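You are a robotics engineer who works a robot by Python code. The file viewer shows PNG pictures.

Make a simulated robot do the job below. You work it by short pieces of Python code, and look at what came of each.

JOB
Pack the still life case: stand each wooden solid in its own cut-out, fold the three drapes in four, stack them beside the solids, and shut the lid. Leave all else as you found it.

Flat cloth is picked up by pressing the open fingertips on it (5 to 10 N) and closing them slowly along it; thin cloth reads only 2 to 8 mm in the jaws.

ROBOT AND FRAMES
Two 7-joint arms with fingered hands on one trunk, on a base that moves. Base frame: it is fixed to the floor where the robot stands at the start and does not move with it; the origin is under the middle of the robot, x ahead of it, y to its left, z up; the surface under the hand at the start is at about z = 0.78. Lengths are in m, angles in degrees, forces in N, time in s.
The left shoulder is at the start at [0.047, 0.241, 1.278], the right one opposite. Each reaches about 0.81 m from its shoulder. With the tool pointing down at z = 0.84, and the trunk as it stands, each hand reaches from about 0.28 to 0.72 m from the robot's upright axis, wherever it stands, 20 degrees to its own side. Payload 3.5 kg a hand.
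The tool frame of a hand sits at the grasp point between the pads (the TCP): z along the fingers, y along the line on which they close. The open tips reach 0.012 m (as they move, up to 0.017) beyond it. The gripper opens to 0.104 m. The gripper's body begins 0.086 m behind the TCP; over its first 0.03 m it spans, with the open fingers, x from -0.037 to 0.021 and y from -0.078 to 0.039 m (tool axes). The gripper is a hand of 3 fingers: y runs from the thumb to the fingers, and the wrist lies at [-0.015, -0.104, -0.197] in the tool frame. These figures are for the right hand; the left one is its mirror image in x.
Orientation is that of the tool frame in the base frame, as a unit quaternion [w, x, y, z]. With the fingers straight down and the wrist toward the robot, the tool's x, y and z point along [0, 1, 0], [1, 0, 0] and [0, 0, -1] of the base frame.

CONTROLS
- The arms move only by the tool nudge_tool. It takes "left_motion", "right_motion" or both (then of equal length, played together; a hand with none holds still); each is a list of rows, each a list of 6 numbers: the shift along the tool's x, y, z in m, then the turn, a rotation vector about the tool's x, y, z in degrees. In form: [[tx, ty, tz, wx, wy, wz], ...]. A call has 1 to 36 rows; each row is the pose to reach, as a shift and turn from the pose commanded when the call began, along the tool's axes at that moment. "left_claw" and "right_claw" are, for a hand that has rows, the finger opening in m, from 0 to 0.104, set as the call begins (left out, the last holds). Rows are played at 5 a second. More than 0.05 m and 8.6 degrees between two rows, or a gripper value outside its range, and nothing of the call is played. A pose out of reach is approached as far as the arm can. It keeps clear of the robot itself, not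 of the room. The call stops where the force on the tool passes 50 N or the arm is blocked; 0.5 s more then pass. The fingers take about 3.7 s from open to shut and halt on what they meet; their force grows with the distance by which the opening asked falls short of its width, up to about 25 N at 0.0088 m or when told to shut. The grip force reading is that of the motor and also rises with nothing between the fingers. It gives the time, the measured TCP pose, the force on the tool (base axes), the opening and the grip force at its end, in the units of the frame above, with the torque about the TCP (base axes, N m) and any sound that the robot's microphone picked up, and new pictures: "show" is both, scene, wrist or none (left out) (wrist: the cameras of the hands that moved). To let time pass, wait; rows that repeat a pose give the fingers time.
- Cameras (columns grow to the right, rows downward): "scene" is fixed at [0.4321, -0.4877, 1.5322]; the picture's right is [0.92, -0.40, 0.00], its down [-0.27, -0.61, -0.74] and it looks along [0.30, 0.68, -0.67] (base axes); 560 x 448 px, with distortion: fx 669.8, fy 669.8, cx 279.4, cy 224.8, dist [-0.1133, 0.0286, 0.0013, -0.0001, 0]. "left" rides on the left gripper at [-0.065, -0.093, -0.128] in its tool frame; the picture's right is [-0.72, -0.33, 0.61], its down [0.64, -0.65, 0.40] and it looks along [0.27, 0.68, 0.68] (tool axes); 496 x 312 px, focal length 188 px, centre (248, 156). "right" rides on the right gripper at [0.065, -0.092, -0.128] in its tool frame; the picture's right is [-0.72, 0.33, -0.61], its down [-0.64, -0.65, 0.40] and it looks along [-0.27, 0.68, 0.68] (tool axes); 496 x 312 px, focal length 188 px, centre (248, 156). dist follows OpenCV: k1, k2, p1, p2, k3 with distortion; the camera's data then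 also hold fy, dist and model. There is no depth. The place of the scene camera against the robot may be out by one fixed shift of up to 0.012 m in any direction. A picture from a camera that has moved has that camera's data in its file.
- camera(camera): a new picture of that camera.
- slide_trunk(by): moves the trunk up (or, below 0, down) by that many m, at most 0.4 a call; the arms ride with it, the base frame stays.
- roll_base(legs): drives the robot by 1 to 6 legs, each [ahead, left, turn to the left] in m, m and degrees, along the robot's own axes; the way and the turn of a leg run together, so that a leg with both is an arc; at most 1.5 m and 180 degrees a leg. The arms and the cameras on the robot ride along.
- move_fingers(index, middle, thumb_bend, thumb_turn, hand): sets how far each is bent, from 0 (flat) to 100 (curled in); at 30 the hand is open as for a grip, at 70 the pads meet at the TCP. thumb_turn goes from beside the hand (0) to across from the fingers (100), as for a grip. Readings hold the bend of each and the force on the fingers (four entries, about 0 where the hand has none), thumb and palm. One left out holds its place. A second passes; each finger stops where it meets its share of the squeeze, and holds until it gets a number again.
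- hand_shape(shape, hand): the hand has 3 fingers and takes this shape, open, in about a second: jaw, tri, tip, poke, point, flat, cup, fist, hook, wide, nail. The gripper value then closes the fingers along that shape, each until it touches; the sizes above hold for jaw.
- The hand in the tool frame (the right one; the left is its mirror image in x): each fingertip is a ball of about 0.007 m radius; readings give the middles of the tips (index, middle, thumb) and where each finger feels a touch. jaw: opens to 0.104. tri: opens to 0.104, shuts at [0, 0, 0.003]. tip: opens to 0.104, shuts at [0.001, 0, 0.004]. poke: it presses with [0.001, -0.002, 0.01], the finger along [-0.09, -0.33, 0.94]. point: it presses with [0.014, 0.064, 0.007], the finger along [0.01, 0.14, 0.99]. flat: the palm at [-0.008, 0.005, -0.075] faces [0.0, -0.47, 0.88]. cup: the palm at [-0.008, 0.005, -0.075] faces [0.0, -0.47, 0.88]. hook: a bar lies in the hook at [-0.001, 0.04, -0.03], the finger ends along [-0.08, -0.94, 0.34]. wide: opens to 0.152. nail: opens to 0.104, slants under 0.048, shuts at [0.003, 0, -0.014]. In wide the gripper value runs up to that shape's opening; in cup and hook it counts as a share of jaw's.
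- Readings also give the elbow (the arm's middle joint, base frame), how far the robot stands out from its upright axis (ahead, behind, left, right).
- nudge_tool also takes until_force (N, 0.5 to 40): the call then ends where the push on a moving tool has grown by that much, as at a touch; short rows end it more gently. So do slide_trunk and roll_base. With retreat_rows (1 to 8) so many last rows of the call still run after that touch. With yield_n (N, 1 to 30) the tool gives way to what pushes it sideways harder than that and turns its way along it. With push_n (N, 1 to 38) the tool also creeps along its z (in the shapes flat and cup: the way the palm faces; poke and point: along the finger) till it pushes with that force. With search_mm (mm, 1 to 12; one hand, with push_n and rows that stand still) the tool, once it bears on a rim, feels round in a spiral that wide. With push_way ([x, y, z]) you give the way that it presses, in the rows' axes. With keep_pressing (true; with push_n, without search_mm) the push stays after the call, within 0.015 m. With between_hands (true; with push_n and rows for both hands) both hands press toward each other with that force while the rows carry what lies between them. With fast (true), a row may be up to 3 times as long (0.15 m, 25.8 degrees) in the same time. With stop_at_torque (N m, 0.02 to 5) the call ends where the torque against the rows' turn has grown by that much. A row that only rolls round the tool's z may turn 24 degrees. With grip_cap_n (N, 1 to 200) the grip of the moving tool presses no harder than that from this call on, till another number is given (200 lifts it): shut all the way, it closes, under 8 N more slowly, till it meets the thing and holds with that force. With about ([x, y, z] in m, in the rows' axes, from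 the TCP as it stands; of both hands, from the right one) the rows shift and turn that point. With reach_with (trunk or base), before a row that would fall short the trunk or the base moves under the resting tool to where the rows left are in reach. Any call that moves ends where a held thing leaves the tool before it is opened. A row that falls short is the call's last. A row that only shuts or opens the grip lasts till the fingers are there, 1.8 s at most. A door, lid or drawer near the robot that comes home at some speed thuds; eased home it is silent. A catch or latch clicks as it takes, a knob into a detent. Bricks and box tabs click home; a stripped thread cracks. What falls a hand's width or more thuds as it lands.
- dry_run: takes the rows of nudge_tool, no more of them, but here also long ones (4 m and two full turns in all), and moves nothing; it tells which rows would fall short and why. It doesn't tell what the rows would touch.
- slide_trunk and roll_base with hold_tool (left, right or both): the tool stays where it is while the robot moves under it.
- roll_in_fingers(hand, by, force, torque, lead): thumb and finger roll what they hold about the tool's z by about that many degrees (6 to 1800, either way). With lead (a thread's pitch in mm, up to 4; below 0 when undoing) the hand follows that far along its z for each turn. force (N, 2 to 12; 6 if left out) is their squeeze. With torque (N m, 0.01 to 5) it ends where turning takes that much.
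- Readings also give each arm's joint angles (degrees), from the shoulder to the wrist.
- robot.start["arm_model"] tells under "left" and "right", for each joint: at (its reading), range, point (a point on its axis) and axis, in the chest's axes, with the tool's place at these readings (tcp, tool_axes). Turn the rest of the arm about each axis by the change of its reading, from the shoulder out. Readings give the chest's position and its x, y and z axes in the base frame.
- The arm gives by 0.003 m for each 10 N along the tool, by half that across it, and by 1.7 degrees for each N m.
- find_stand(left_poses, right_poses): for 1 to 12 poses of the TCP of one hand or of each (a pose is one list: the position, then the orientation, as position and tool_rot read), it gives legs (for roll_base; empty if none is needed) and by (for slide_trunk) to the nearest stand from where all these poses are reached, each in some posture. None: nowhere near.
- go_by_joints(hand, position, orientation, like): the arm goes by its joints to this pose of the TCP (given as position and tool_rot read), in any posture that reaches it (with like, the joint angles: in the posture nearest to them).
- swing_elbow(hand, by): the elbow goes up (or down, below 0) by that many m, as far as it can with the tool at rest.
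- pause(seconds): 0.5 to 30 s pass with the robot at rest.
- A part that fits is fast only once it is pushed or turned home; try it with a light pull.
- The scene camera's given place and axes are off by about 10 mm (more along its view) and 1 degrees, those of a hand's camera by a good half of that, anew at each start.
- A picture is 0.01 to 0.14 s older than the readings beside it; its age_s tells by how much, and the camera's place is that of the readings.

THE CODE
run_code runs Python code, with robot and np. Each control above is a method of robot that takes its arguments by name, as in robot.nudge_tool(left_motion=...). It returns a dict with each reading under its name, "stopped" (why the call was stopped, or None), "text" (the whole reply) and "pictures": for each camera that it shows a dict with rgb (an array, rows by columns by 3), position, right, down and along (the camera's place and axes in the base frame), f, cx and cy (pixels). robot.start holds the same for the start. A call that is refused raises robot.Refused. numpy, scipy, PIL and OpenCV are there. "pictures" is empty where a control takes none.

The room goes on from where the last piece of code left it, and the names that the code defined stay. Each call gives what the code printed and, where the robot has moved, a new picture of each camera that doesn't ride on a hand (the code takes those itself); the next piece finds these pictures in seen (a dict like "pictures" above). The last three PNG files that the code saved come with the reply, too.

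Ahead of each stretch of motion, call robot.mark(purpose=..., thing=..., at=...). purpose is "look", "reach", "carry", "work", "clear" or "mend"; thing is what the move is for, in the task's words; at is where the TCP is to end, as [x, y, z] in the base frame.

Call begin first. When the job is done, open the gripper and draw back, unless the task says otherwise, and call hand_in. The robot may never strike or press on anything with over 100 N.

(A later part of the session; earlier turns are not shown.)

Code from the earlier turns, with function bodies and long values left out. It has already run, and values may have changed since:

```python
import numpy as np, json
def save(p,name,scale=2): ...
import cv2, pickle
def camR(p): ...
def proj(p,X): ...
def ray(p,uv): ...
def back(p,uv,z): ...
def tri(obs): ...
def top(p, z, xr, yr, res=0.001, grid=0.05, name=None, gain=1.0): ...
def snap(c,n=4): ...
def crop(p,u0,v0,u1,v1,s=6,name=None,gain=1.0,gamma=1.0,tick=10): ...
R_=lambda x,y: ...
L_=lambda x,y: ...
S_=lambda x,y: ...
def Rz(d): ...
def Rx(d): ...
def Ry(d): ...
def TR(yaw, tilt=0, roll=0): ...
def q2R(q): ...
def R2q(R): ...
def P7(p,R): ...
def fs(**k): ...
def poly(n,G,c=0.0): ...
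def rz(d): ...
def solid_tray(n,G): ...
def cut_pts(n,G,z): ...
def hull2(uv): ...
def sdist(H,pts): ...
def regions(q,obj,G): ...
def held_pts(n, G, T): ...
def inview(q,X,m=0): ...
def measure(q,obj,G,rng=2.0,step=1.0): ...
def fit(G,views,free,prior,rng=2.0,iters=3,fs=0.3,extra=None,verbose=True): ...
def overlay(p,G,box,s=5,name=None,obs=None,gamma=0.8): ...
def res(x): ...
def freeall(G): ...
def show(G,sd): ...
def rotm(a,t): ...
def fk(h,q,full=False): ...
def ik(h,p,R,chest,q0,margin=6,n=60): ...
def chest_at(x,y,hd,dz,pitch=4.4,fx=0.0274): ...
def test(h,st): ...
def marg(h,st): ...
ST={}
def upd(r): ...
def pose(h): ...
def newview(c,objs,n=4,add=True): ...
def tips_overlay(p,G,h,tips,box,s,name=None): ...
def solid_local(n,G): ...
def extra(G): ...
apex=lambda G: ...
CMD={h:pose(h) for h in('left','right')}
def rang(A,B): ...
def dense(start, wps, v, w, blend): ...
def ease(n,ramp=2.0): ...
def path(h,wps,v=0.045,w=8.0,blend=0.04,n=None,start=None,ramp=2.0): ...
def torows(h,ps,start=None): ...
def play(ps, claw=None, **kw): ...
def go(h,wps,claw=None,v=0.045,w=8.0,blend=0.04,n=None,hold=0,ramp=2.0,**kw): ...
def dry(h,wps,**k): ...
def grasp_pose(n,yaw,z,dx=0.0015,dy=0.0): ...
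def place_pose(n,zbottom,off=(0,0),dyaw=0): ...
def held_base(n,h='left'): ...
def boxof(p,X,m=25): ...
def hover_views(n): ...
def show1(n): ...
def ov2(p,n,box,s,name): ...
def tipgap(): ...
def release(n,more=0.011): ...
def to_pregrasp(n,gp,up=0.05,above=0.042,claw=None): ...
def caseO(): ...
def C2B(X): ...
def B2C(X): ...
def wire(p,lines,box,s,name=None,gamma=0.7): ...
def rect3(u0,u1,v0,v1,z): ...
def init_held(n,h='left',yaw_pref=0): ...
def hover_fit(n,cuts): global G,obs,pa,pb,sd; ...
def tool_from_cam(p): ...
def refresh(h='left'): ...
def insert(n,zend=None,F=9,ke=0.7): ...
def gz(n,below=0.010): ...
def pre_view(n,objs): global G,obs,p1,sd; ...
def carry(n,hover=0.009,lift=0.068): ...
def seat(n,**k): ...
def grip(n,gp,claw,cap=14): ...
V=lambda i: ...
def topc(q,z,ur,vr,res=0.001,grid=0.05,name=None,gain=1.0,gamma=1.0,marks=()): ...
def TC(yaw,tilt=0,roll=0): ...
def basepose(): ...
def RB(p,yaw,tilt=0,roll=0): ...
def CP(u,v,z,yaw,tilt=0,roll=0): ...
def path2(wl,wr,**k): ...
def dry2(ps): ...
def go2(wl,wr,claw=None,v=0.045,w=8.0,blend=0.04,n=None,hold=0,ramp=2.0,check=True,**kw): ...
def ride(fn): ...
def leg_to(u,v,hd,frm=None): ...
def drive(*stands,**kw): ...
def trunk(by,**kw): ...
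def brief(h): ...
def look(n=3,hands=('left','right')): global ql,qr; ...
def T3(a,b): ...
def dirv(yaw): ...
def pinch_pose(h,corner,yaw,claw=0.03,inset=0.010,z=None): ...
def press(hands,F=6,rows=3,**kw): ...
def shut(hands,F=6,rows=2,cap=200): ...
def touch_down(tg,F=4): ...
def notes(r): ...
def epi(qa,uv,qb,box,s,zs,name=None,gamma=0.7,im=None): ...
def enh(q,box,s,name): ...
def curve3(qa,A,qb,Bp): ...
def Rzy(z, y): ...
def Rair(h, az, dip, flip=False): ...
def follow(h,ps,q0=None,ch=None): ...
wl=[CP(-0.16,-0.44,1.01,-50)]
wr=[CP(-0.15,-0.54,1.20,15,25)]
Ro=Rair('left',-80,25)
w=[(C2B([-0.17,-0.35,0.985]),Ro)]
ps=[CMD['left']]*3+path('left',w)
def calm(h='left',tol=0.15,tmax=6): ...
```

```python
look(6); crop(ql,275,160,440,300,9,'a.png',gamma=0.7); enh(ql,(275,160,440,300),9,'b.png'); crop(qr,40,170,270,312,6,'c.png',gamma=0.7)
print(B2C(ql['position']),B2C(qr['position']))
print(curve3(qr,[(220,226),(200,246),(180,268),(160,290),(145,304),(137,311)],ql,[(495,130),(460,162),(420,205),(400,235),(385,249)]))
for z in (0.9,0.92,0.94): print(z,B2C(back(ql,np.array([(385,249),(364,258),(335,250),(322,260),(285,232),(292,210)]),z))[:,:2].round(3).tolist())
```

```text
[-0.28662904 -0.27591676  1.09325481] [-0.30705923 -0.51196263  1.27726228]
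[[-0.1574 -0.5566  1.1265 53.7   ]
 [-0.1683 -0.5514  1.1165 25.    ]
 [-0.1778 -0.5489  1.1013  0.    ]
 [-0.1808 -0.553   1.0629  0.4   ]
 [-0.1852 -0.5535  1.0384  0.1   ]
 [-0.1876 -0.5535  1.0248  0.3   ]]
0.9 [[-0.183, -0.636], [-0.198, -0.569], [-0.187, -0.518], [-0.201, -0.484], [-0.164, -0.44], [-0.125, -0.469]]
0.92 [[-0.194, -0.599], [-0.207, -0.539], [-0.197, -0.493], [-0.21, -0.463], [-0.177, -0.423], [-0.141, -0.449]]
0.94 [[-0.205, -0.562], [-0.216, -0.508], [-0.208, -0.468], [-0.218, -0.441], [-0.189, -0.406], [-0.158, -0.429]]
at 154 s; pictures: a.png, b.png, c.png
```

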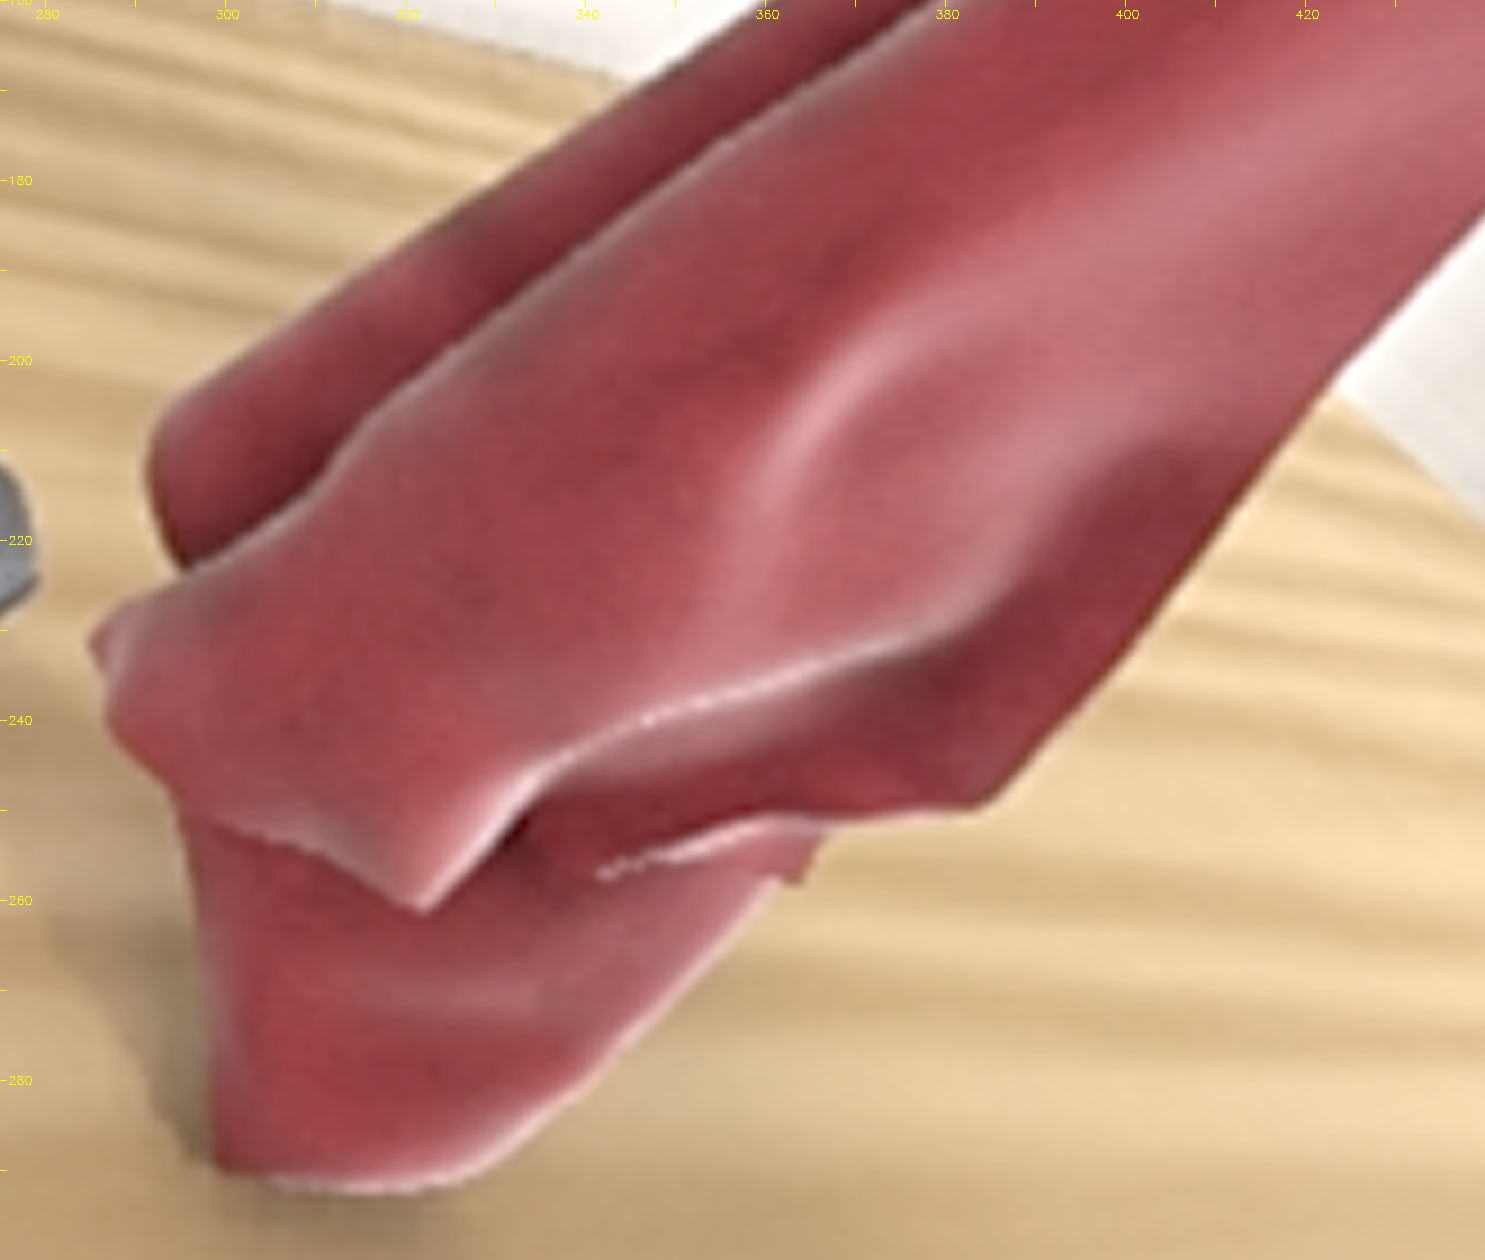

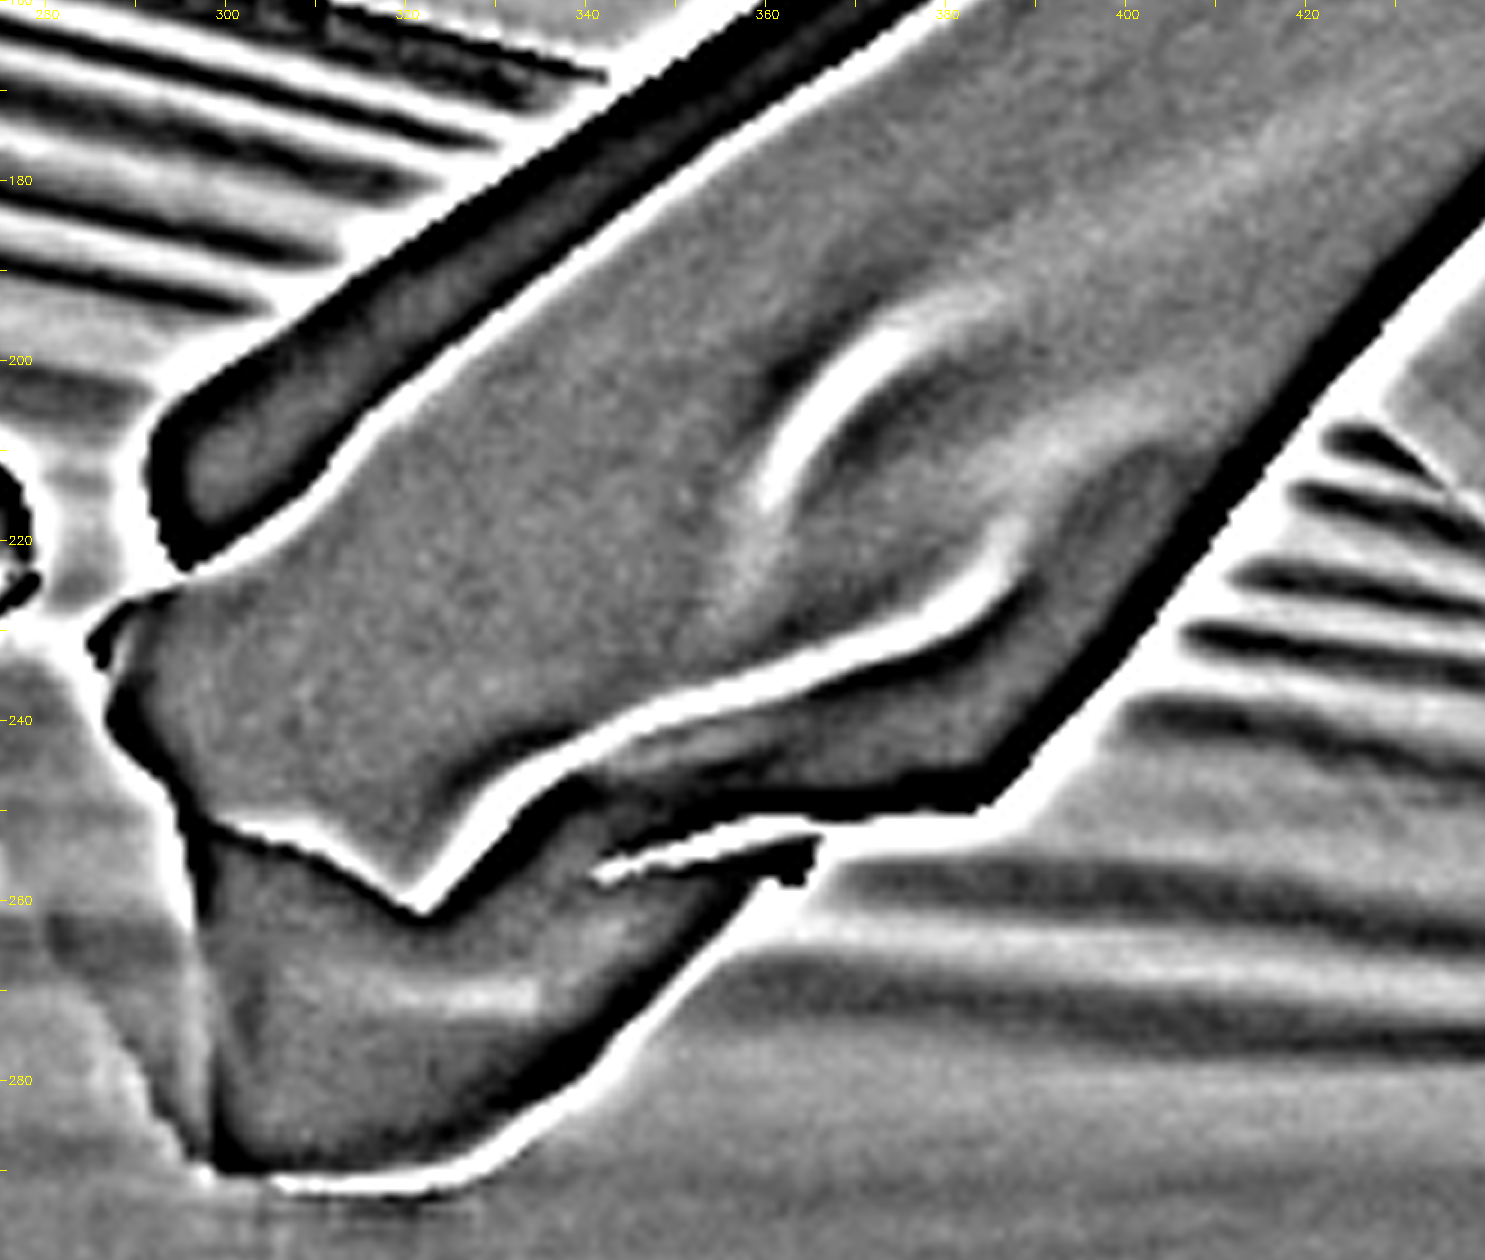

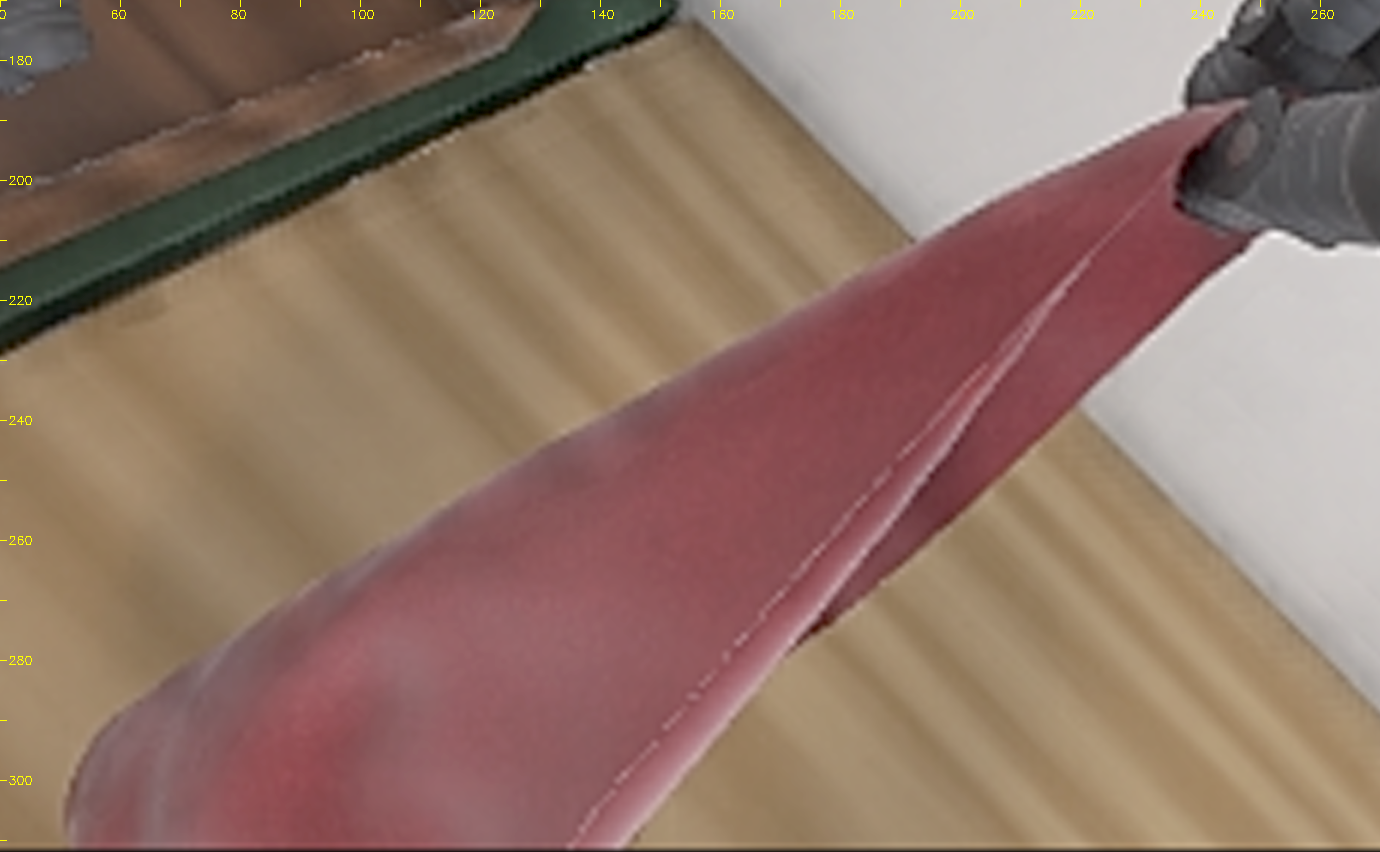

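```python
ql0,qr0=ql,qr
for P,az,dip in [((-0.25,-0.43,0.92),-68,10),((-0.24,-0.42,0.92),-75,10),((-0.22,-0.41,0.92),-80,5)]:
    w=[(C2B(P),Rair('left',az,dip))]; r=dry('left',w,v=0.03); print(follow('left',path('left',w)))
    if r['text'].startswith('every'): break
go('left',w,v=0.03); print(ST['left_joint angles'])
look(5); crop(ql,200,80,496,312,5,'a.png',gamma=0.7); enh(ql,(200,80,496,312),5,'b.png');
```

```text
7 rows: every row is in reach
left fingertips at the last pose, as now bent (base frame): [[0.389, -0.286, 0.924], [0.389, -0.283, 0.907], [0.321, -0.302, 0.918]]
(array([-16.,  34., -14., 137.,  13., -19.,  94.]), 0)
left t=155.3 uvz=[-0.2504 -0.4291  0.9185] yaw=22.5 err=[-0.3  0.9 -1.5]/0.6 F=[0.2, 0.5, -1.3] w=0.0540 g=0.0 ff=[0.0, 0.0, 0.1, 0.0, 0.0, 0.1] stop=
[-17.3, 32.0, -12.8, 137.4, 15.9, -18.7, 89.2]
at 155 s; pictures: scene, a.png, b.png
```

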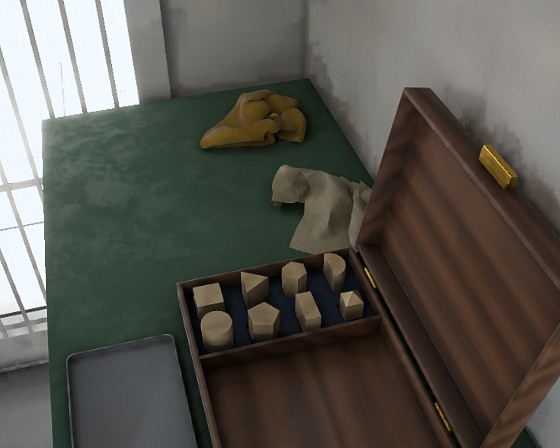

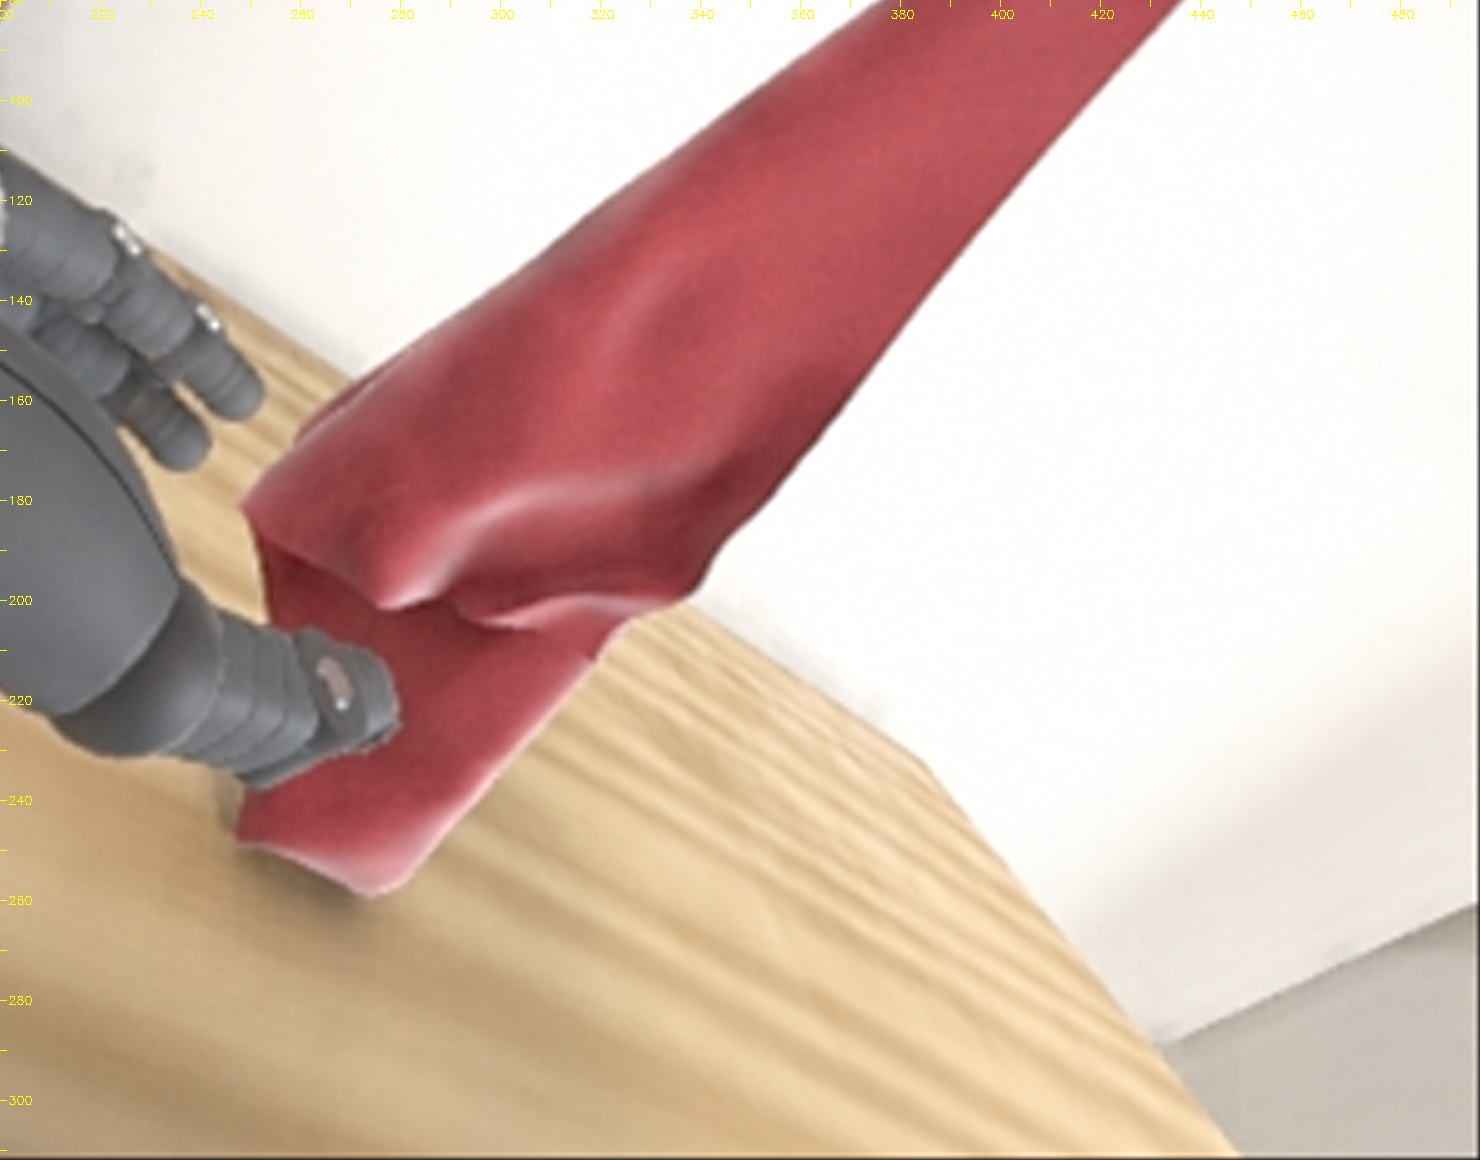

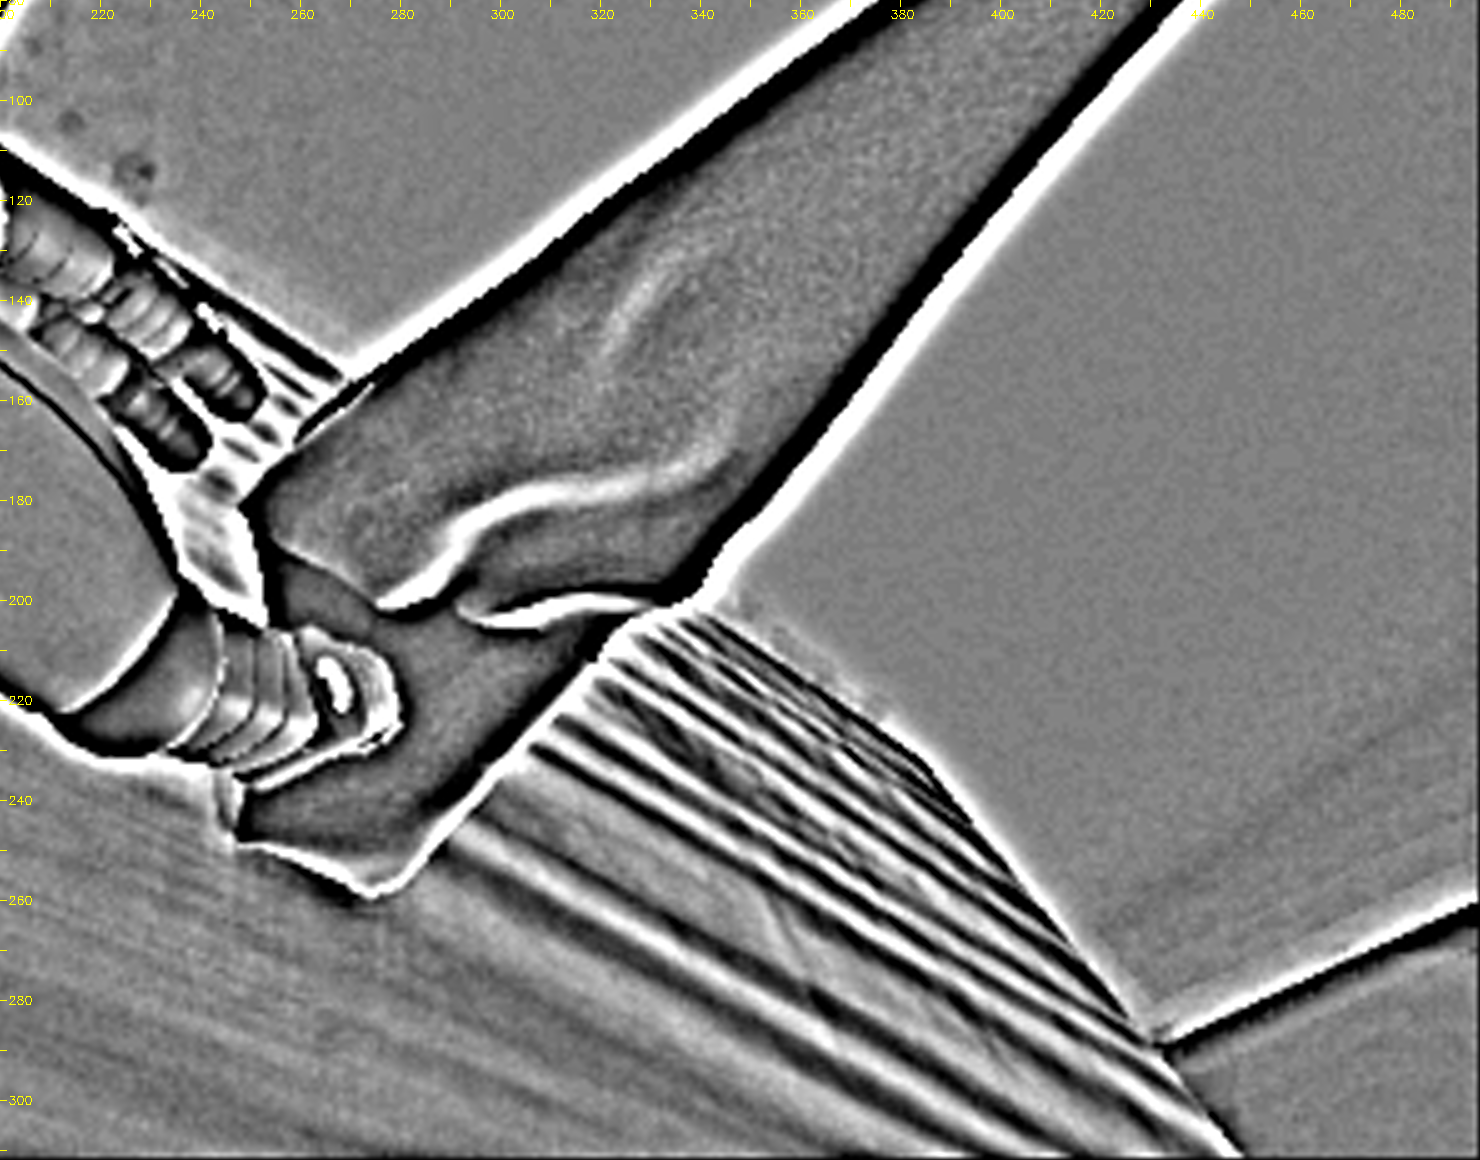

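```python
def T2(qa,a,qb,b):
    X,e=tri([(qa,a),(qb,b)]); return B2C(X).round(4).tolist(),np.array(e).ravel().tolist()
for nm,a,b in [('A?',(385,249),(338,199)),('tip',(342,257),(293,203.5)),('tip2',(342,257),(306,206)),('tip3',(342,257),(299,205)),('v',(322,261),(277,202)),('l',(285,231),(248,181.5)),('C',(364,258),(319,212)),('D',(299,290),(247,248.5)),('D2',(322,292),(274,259))]:
    print(nm,T2(ql0,a,ql,b))
print(curve3(ql0,[(385,249),(375,250.5),(362,251),(352,254),(342,257)],ql,[(345,188),(338,199),(328,202),(316,201),(306,205.5),(297,205),(291,202)]))
print(curve3(ql0,[(420,206),(400,234),(390,244)],ql,[(400,120),(372,155),(355,177),(345,188),(338,199)]))
crop(ql,265,170,360,225,14,'a.png',gamma=0.6);
```

```text
A? ([-0.2041, -0.5617, 0.9389], [-0.9, 0.1, 0.9, -0.1])
tip ([-0.1947, -0.5271, 0.8945], [-1.8, 0.4, 1.8, -0.2])
tip2 ([-0.1944, -0.5387, 0.8961], [4.5, -0.3, -4.5, -0.1])
tip3 ([-0.1937, -0.5339, 0.8941], [1.0, -0.2, -1.0, 0.0])
v ([-0.1933, -0.5055, 0.8806], [0.5, -0.1, -0.6, 0.0])
l ([-0.1307, -0.4825, 0.85], [-0.5, 0.2, 0.5, -0.1])
C ([-0.2003, -0.5616, 0.9052], [0.1, -0.0, -0.1, 0.0])
D ([-0.1974, -0.5288, 0.7801], [0.1, -0.0, -0.1, 0.0])
D2 ([-0.2058, -0.5715, 0.7911], [1.6, -0.3, -1.7, 0.0])
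[[-0.2058 -0.5575  0.9423  0.    ]
 [-0.2007 -0.559   0.9281  0.    ]
 [-0.1958 -0.5494  0.9163  0.    ]
 [-0.1933 -0.5452  0.9021  0.    ]
 [-0.1936 -0.5328  0.8933  0.    ]]
[[-0.1915 -0.5507  1.0139  0.2   ]
 [-0.2031 -0.551   0.9738  0.    ]
 [-0.2056 -0.5527  0.9545  0.    ]]
at 155 s; pictures: a.png
```

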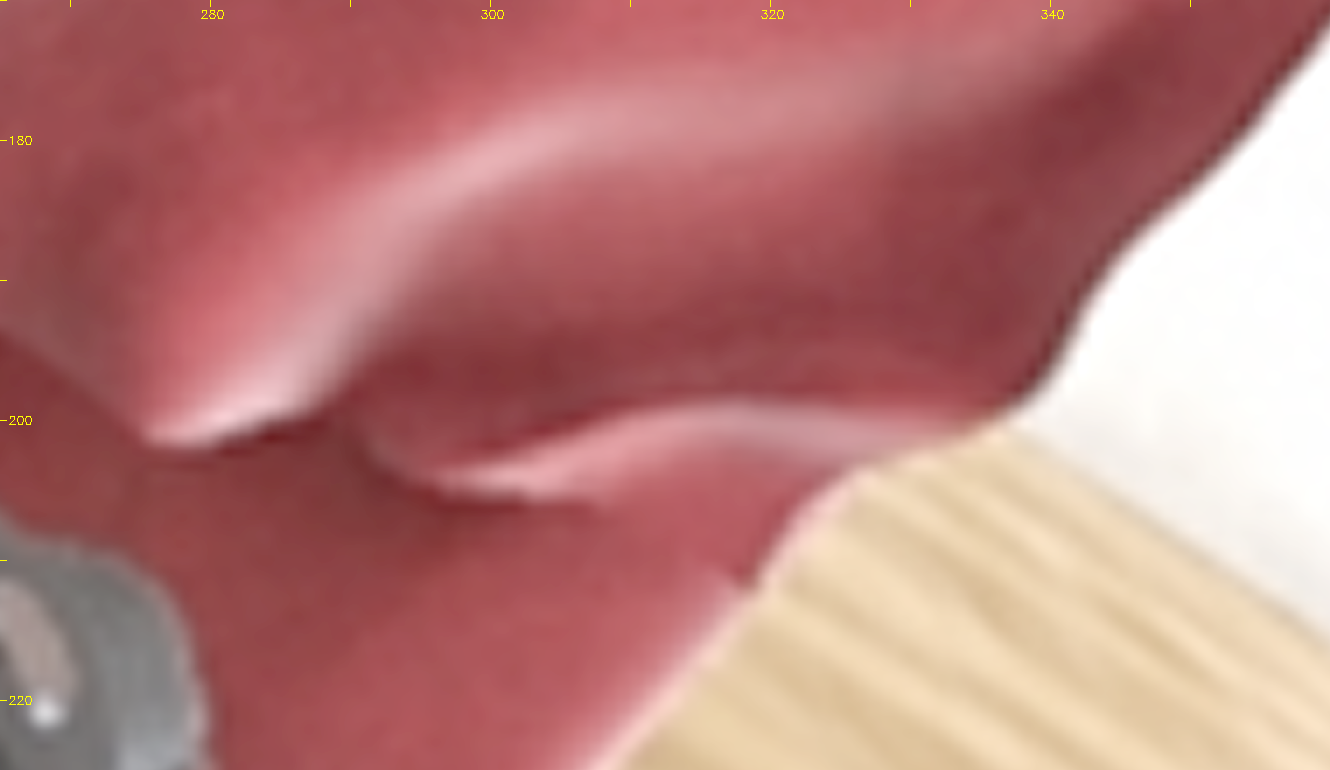

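```python
def dtxt(h,w,**k):
    t=robot.dry_run(**{h+'_motion':torows(h,path(h,w,**k))})['text'].split('\n')[0]; return 'OK' if t.startswith('every') else t[t.find('('):][:90]
for P in [(-0.15,-0.52,1.17),(-0.18,-0.58,1.17),(-0.12,-0.48,1.17)]:
    for th,tilt,roll in [(-45,25,0),(-45,0,0),(-45,25,25),(-45,25,-25),(-60,25,25),(-60,25,-25),(-30,25,0),(-30,35,0)]:
        w=[CP(*P,th,tilt,roll)]; print('R',P,th,tilt,roll,B2C(w[0][0]+w[0][1][:,2]).round(2)-np.array(P),follow('right',path('right',w)),dtxt('right',w))
```

```text
R (-0.15, -0.52, 1.17) -45 25 0 [ 0.3  -0.3  -0.91] (array([ 145.,  -17., -110.,   74.,  -90.,  110.,  -62.]), 0) OK
R (-0.15, -0.52, 1.17) -45 0 0 [ 0.  0. -1.] (array([ 138.,   -8., -100.,   67.,  -83.,  108.,  -69.]), 0) OK
R (-0.15, -0.52, 1.17) -45 25 25 [ 0.57  0.03 -0.82] (array([ 139.,   -3., -100.,  101., -110.,  107.,  -38.]), 0) OK
R (-0.15, -0.52, 1.17) -45 25 -25 [-0.03 -0.57 -0.82] (array([ 146.,  -20., -120.,   66.,  -80.,  112.,  -80.]), 61) (row 10: joint 2, 6 at its end (1 is at the shoulder); short by 0.003 m and 6.0 degrees; n
R (-0.15, -0.52, 1.17) -60 25 25 [ 0.56 -0.12 -0.82] (array([ 145.,  -13., -107.,   87.,  -96.,  109.,  -33.]), 0) OK
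R (-0.15, -0.52, 1.17) -60 25 -25 [-0.17 -0.54 -0.82] (array([ 148.,  -20., -127.,   65.,  -68.,  112.,  -73.]), 98) (row 10: joint 2, 6 at its end (1 is at the shoulder); short by 0.002 m and 3.0 degrees; n
R (-0.15, -0.52, 1.17) -30 25 0 [ 0.37 -0.21 -0.91] (array([ 140.,   -7., -101.,   89., -104.,  108.,  -65.]), 0) OK
R (-0.15, -0.52, 1.17) -30 35 0 [ 0.5  -0.29 -0.82] (array([ 144.,  -11., -106.,   93., -106.,  108.,  -60.]), 0) OK
R (-0.18, -0.58, 1.17) -45 25 0 [ 0.3  -0.3  -0.91] (array([ 150.,   -6., -109.,   95.,  -87.,  109.,  -53.]), 0) OK
R (-0.18, -0.58, 1.17) -45 0 0 [ 0.  0. -1.] (array([ 142.,    5., -100.,   87.,  -80.,  107.,  -62.]), 0) OK
R (-0.18, -0.58, 1.17) -45 25 25 [ 0.57  0.03 -0.82] (array([ 145.,    7., -101.,  117., -105.,  107.,  -32.]), 0) OK
R (-0.18, -0.58, 1.17) -45 25 -25 [-0.03 -0.57 -0.82] (array([ 153.,  -20., -125.,   74.,  -72.,  112.,  -78.]), 15) OK
R (-0.18, -0.58, 1.17) -60 25 25 [ 0.56 -0.12 -0.82] (array([ 151.,   -3., -108.,  106.,  -92.,  108.,  -25.]), 0) OK
R (-0.18, -0.58, 1.17) -60 25 -25 [-0.17 -0.54 -0.82] (array([ 154.,  -20., -132.,   72.,  -61.,  112.,  -73.]), 52) (row 12: joint 2, 6 at its end (1 is at the shoulder); short by 0.003 m and 5.0 degrees; n
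R (-0.18, -0.58, 1.17) -30 25 0 [ 0.37 -0.21 -0.91] (array([ 146.,    3., -102.,  107.,  -98.,  107.,  -59.]), 0) OK
R (-0.18, -0.58, 1.17) -30 35 0 [ 0.5  -0.29 -0.82] (array([ 150.,   -1., -108.,  110., -101.,  107.,  -52.]), 0) OK
R (-0.12, -0.48, 1.17) -45 25 0 [ 0.3  -0.3  -0.91] (array([ 136.,  -20., -104.,   63., -103.,  112.,  -68.]), 37) OK
R (-0.12, -0.48, 1.17) -45 0 0 [ 0.  0. -1.] (array([131., -20., -92.,  44., -98., 112., -80.]), 2) OK
R (-0.12, -0.48, 1.17) -45 25 25 [ 0.57  0.03 -0.82] (array([ 136.,  -10., -100.,   87., -114.,  105.,  -44.]), 0) OK
R (-0.12, -0.48, 1.17) -45 25 -25 [-0.03 -0.57 -0.82] (array([ 141.,  -20., -116.,   61.,  -89.,  112.,  -83.]), 93) (row 9: joint 2, 6 at its end (1 is at the shoulder); short by 0.006 m and 6.0 degrees; no
R (-0.12, -0.48, 1.17) -60 25 25 [ 0.56 -0.12 -0.82] (array([ 136.,  -20., -103.,   70., -108.,  112.,  -42.]), 6) OK
R (-0.12, -0.48, 1.17) -60 25 -25 [-0.17 -0.54 -0.82] (array([ 143.,  -20., -123.,   59.,  -75.,  112.,  -74.]), 131) (row 10: joint 2, 6 at its end (1 is at the shoulder); short by 0.009 m and 10.0 degrees; 
R (-0.12, -0.48, 1.17) -30 25 0 [ 0.37 -0.21 -0.91] (array([ 136.,  -16., -101.,   73., -108.,  106.,  -73.]), 0) OK
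R (-0.12, -0.48, 1.17) -30 35 0 [ 0.5  -0.29 -0.82] (array([ 137.,  -18., -105.,   77., -113.,  108.,  -68.]), 0) OK
at 155 s; pictures: scene
```

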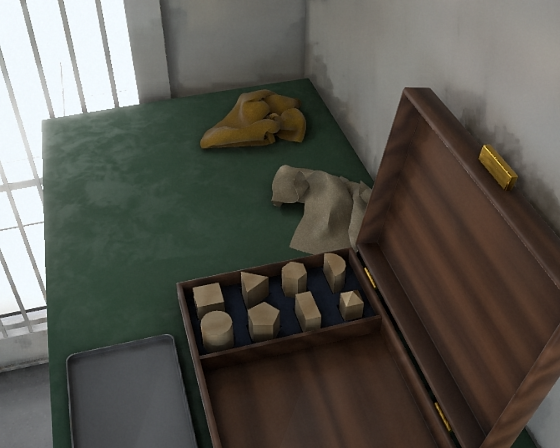

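```python
for P in [(-0.17,-0.55,0.885),(-0.12,-0.50,0.885)]:
    for az in (0,18,35):
        for dip in (20,40):
            for flip in (False,True):
                R=Rair('left',az,dip,flip); X=C2B(P); w=[(X-R[:,2]*0.08,R,0.02),(X,R)]
                print('L',P,az,dip,flip,follow('left',path('left',w)),dtxt('left',w))
```

```text
L (-0.17, -0.55, 0.885) 0 20 False (array([ 18., -20., -54.,  86., -81., -98., 152.]), 0) (row 5: the arm would meet the robot's body; short by 0.006 m and 4.0 degrees; the last po
L (-0.17, -0.55, 0.885) 0 20 True (array([ 42.,  30., -72., 124., -15., -49., -20.]), 6) OK
L (-0.17, -0.55, 0.885) 0 40 False (array([  27.,  -20.,  -54.,   91.,  -63., -112.,  135.]), 19) (row 4: the arm would meet the robot's body; short by 0.006 m and 4.0 degrees; the last po
L (-0.17, -0.55, 0.885) 0 40 True (array([ 63.,  32., -80., 124.,  15., -56., -10.]), 2) OK
L (-0.17, -0.55, 0.885) 18 20 False (array([  26.,  -20.,  -56.,   77.,  -76., -112.,  161.]), 51) (row 5: the arm would meet the robot's body; short by 0.006 m and 4.0 degrees; no clear po
L (-0.17, -0.55, 0.885) 18 20 True (array([ 35.,  17., -70., 120., -31., -68., -18.]), 17) (row 9: joint 4 at its end (1 is at the shoulder); short by 0.003 m and 4.0 degrees; anoth
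L (-0.17, -0.55, 0.885) 18 40 False (array([  25.,  -20.,  -49.,   86.,  -67., -112.,  145.]), 82) (row 4: the arm would meet the robot's body; short by 0.005 m and 3.0 degrees; no clear po
L (-0.17, -0.55, 0.885) 18 40 True (array([ 59.,  22., -79., 122.,   1., -78.,   2.]), 13) OK
L (-0.17, -0.55, 0.885) 35 20 False (array([  24.,  -20.,  -48.,   76.,  -80., -112.,  165.]), 121) (row 5: the arm would meet the robot's body; short by 0.006 m and 4.0 degrees; no clear po
L (-0.17, -0.55, 0.885) 35 20 True (array([ 33.,   4., -70., 110., -44., -83., -14.]), 22) (row 6: joint 4 at its end (1 is at the shoulder); short by 0.004 m and 4.0 degrees; anoth
L (-0.17, -0.55, 0.885) 35 40 False (array([  25.,  -20.,  -44.,   82.,  -68., -112.,  154.]), 144) (row 5: the arm would meet the robot's body; short by 0.006 m and 4.0 degrees; no clear po
L (-0.17, -0.55, 0.885) 35 40 True (array([ 59.,  11., -81., 116.,  -6., -95.,  11.]), 18) (row 7: joint 4 at its end (1 is at the shoulder); short by 0.004 m and 4.0 degrees; anoth
L (-0.12, -0.5, 0.885) 0 20 False (array([ 18., -18., -43.,  89., -79., -87., 149.]), 0) (row 7: the arm would meet the robot's body; short by 0.009 m and 7.0 degrees; another pos
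L (-0.12, -0.5, 0.885) 0 20 True (array([ 51.,  39., -74., 119., -11., -39., -13.]), 0) OK
L (-0.12, -0.5, 0.885) 0 40 False (array([  27.,  -19.,  -42.,   91.,  -64., -103.,  129.]), 12) (row 10: the arm would meet the robot's body; short by 0.006 m and 4.0 degrees; the last p
L (-0.12, -0.5, 0.885) 0 40 True (array([ 70.,  40., -82., 118.,  23., -43., -13.]), 0) OK
L (-0.12, -0.5, 0.885) 18 20 False (array([  35.,  -20.,  -50.,   69.,  -69., -112.,  163.]), 17) (row 6: the arm would meet the robot's body; short by 0.005 m and 4.0 degrees; another pos
L (-0.12, -0.5, 0.885) 18 20 True (array([ 44.,  27., -70., 118., -22., -62., -11.]), 7) OK
L (-0.12, -0.5, 0.885) 18 40 False (array([  35.,  -20.,  -42.,   79.,  -62., -112.,  144.]), 51) (row 6: the arm would meet the robot's body; short by 0.004 m and 3.0 degrees; another pos
L (-0.12, -0.5, 0.885) 18 40 True (array([ 62.,  31., -77., 119.,   8., -66.,  -0.]), 0) OK
L (-0.12, -0.5, 0.885) 35 20 False (array([  34.,  -20.,  -43.,   68.,  -74., -112.,  166.]), 88) (row 6: the arm would meet the robot's body; short by 0.005 m and 4.0 degrees; no clear po
L (-0.12, -0.5, 0.885) 35 20 True (array([ 43.,  15., -71., 111., -32., -80.,  -7.]), 13) OK
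L (-0.12, -0.5, 0.885) 35 40 False (array([  37.,  -20.,  -37.,   72.,  -62., -112.,  155.]), 113) (row 6: the arm would meet the robot's body; short by 0.005 m and 4.0 degrees; the last po
L (-0.12, -0.5, 0.885) 35 40 True (array([ 64.,  21., -79., 115.,   1., -85.,  12.]), 6) OK
at 155 s; pictures: scene
```

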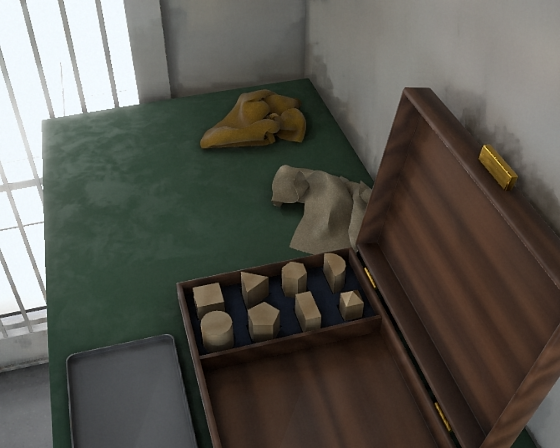

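```python
from PIL import Image
look(3)
ps=snap('scene',3)
Image.fromarray(ps['rgb'].astype('uint8')).resize((1120,896),Image.LANCZOS).save('s.png')
crop(ql,0,0,496,312,2.4,'l.png',tick=50)
crop(qr,0,0,496,312,2.4,'r.png',tick=50)
brief('left');brief('right')
```

```text
left t=155.3 uvz=[-0.2504 -0.4291  0.9185] yaw=22.5 err=[-0.3  0.9 -1.5]/0.6 F=[0.2, 0.5, -1.3] w=0.0540 g=0.0 ff=[0.0, 0.0, 0.1, 0.0, 0.0, 0.1] stop=
right t=155.3 uvz=[-0.1493 -0.5411  1.199 ] yaw=15.1 err=[ 0.5 -1.2 -1. ]/0.3 F=[-0.3, 0.2, 2.1] w=0.0000 g=6.7 ff=[0.0, 0.0, 0.0, 0.0, 0.1, 0.1] stop=
at 155 s; pictures: s.png, l.png, r.png
```

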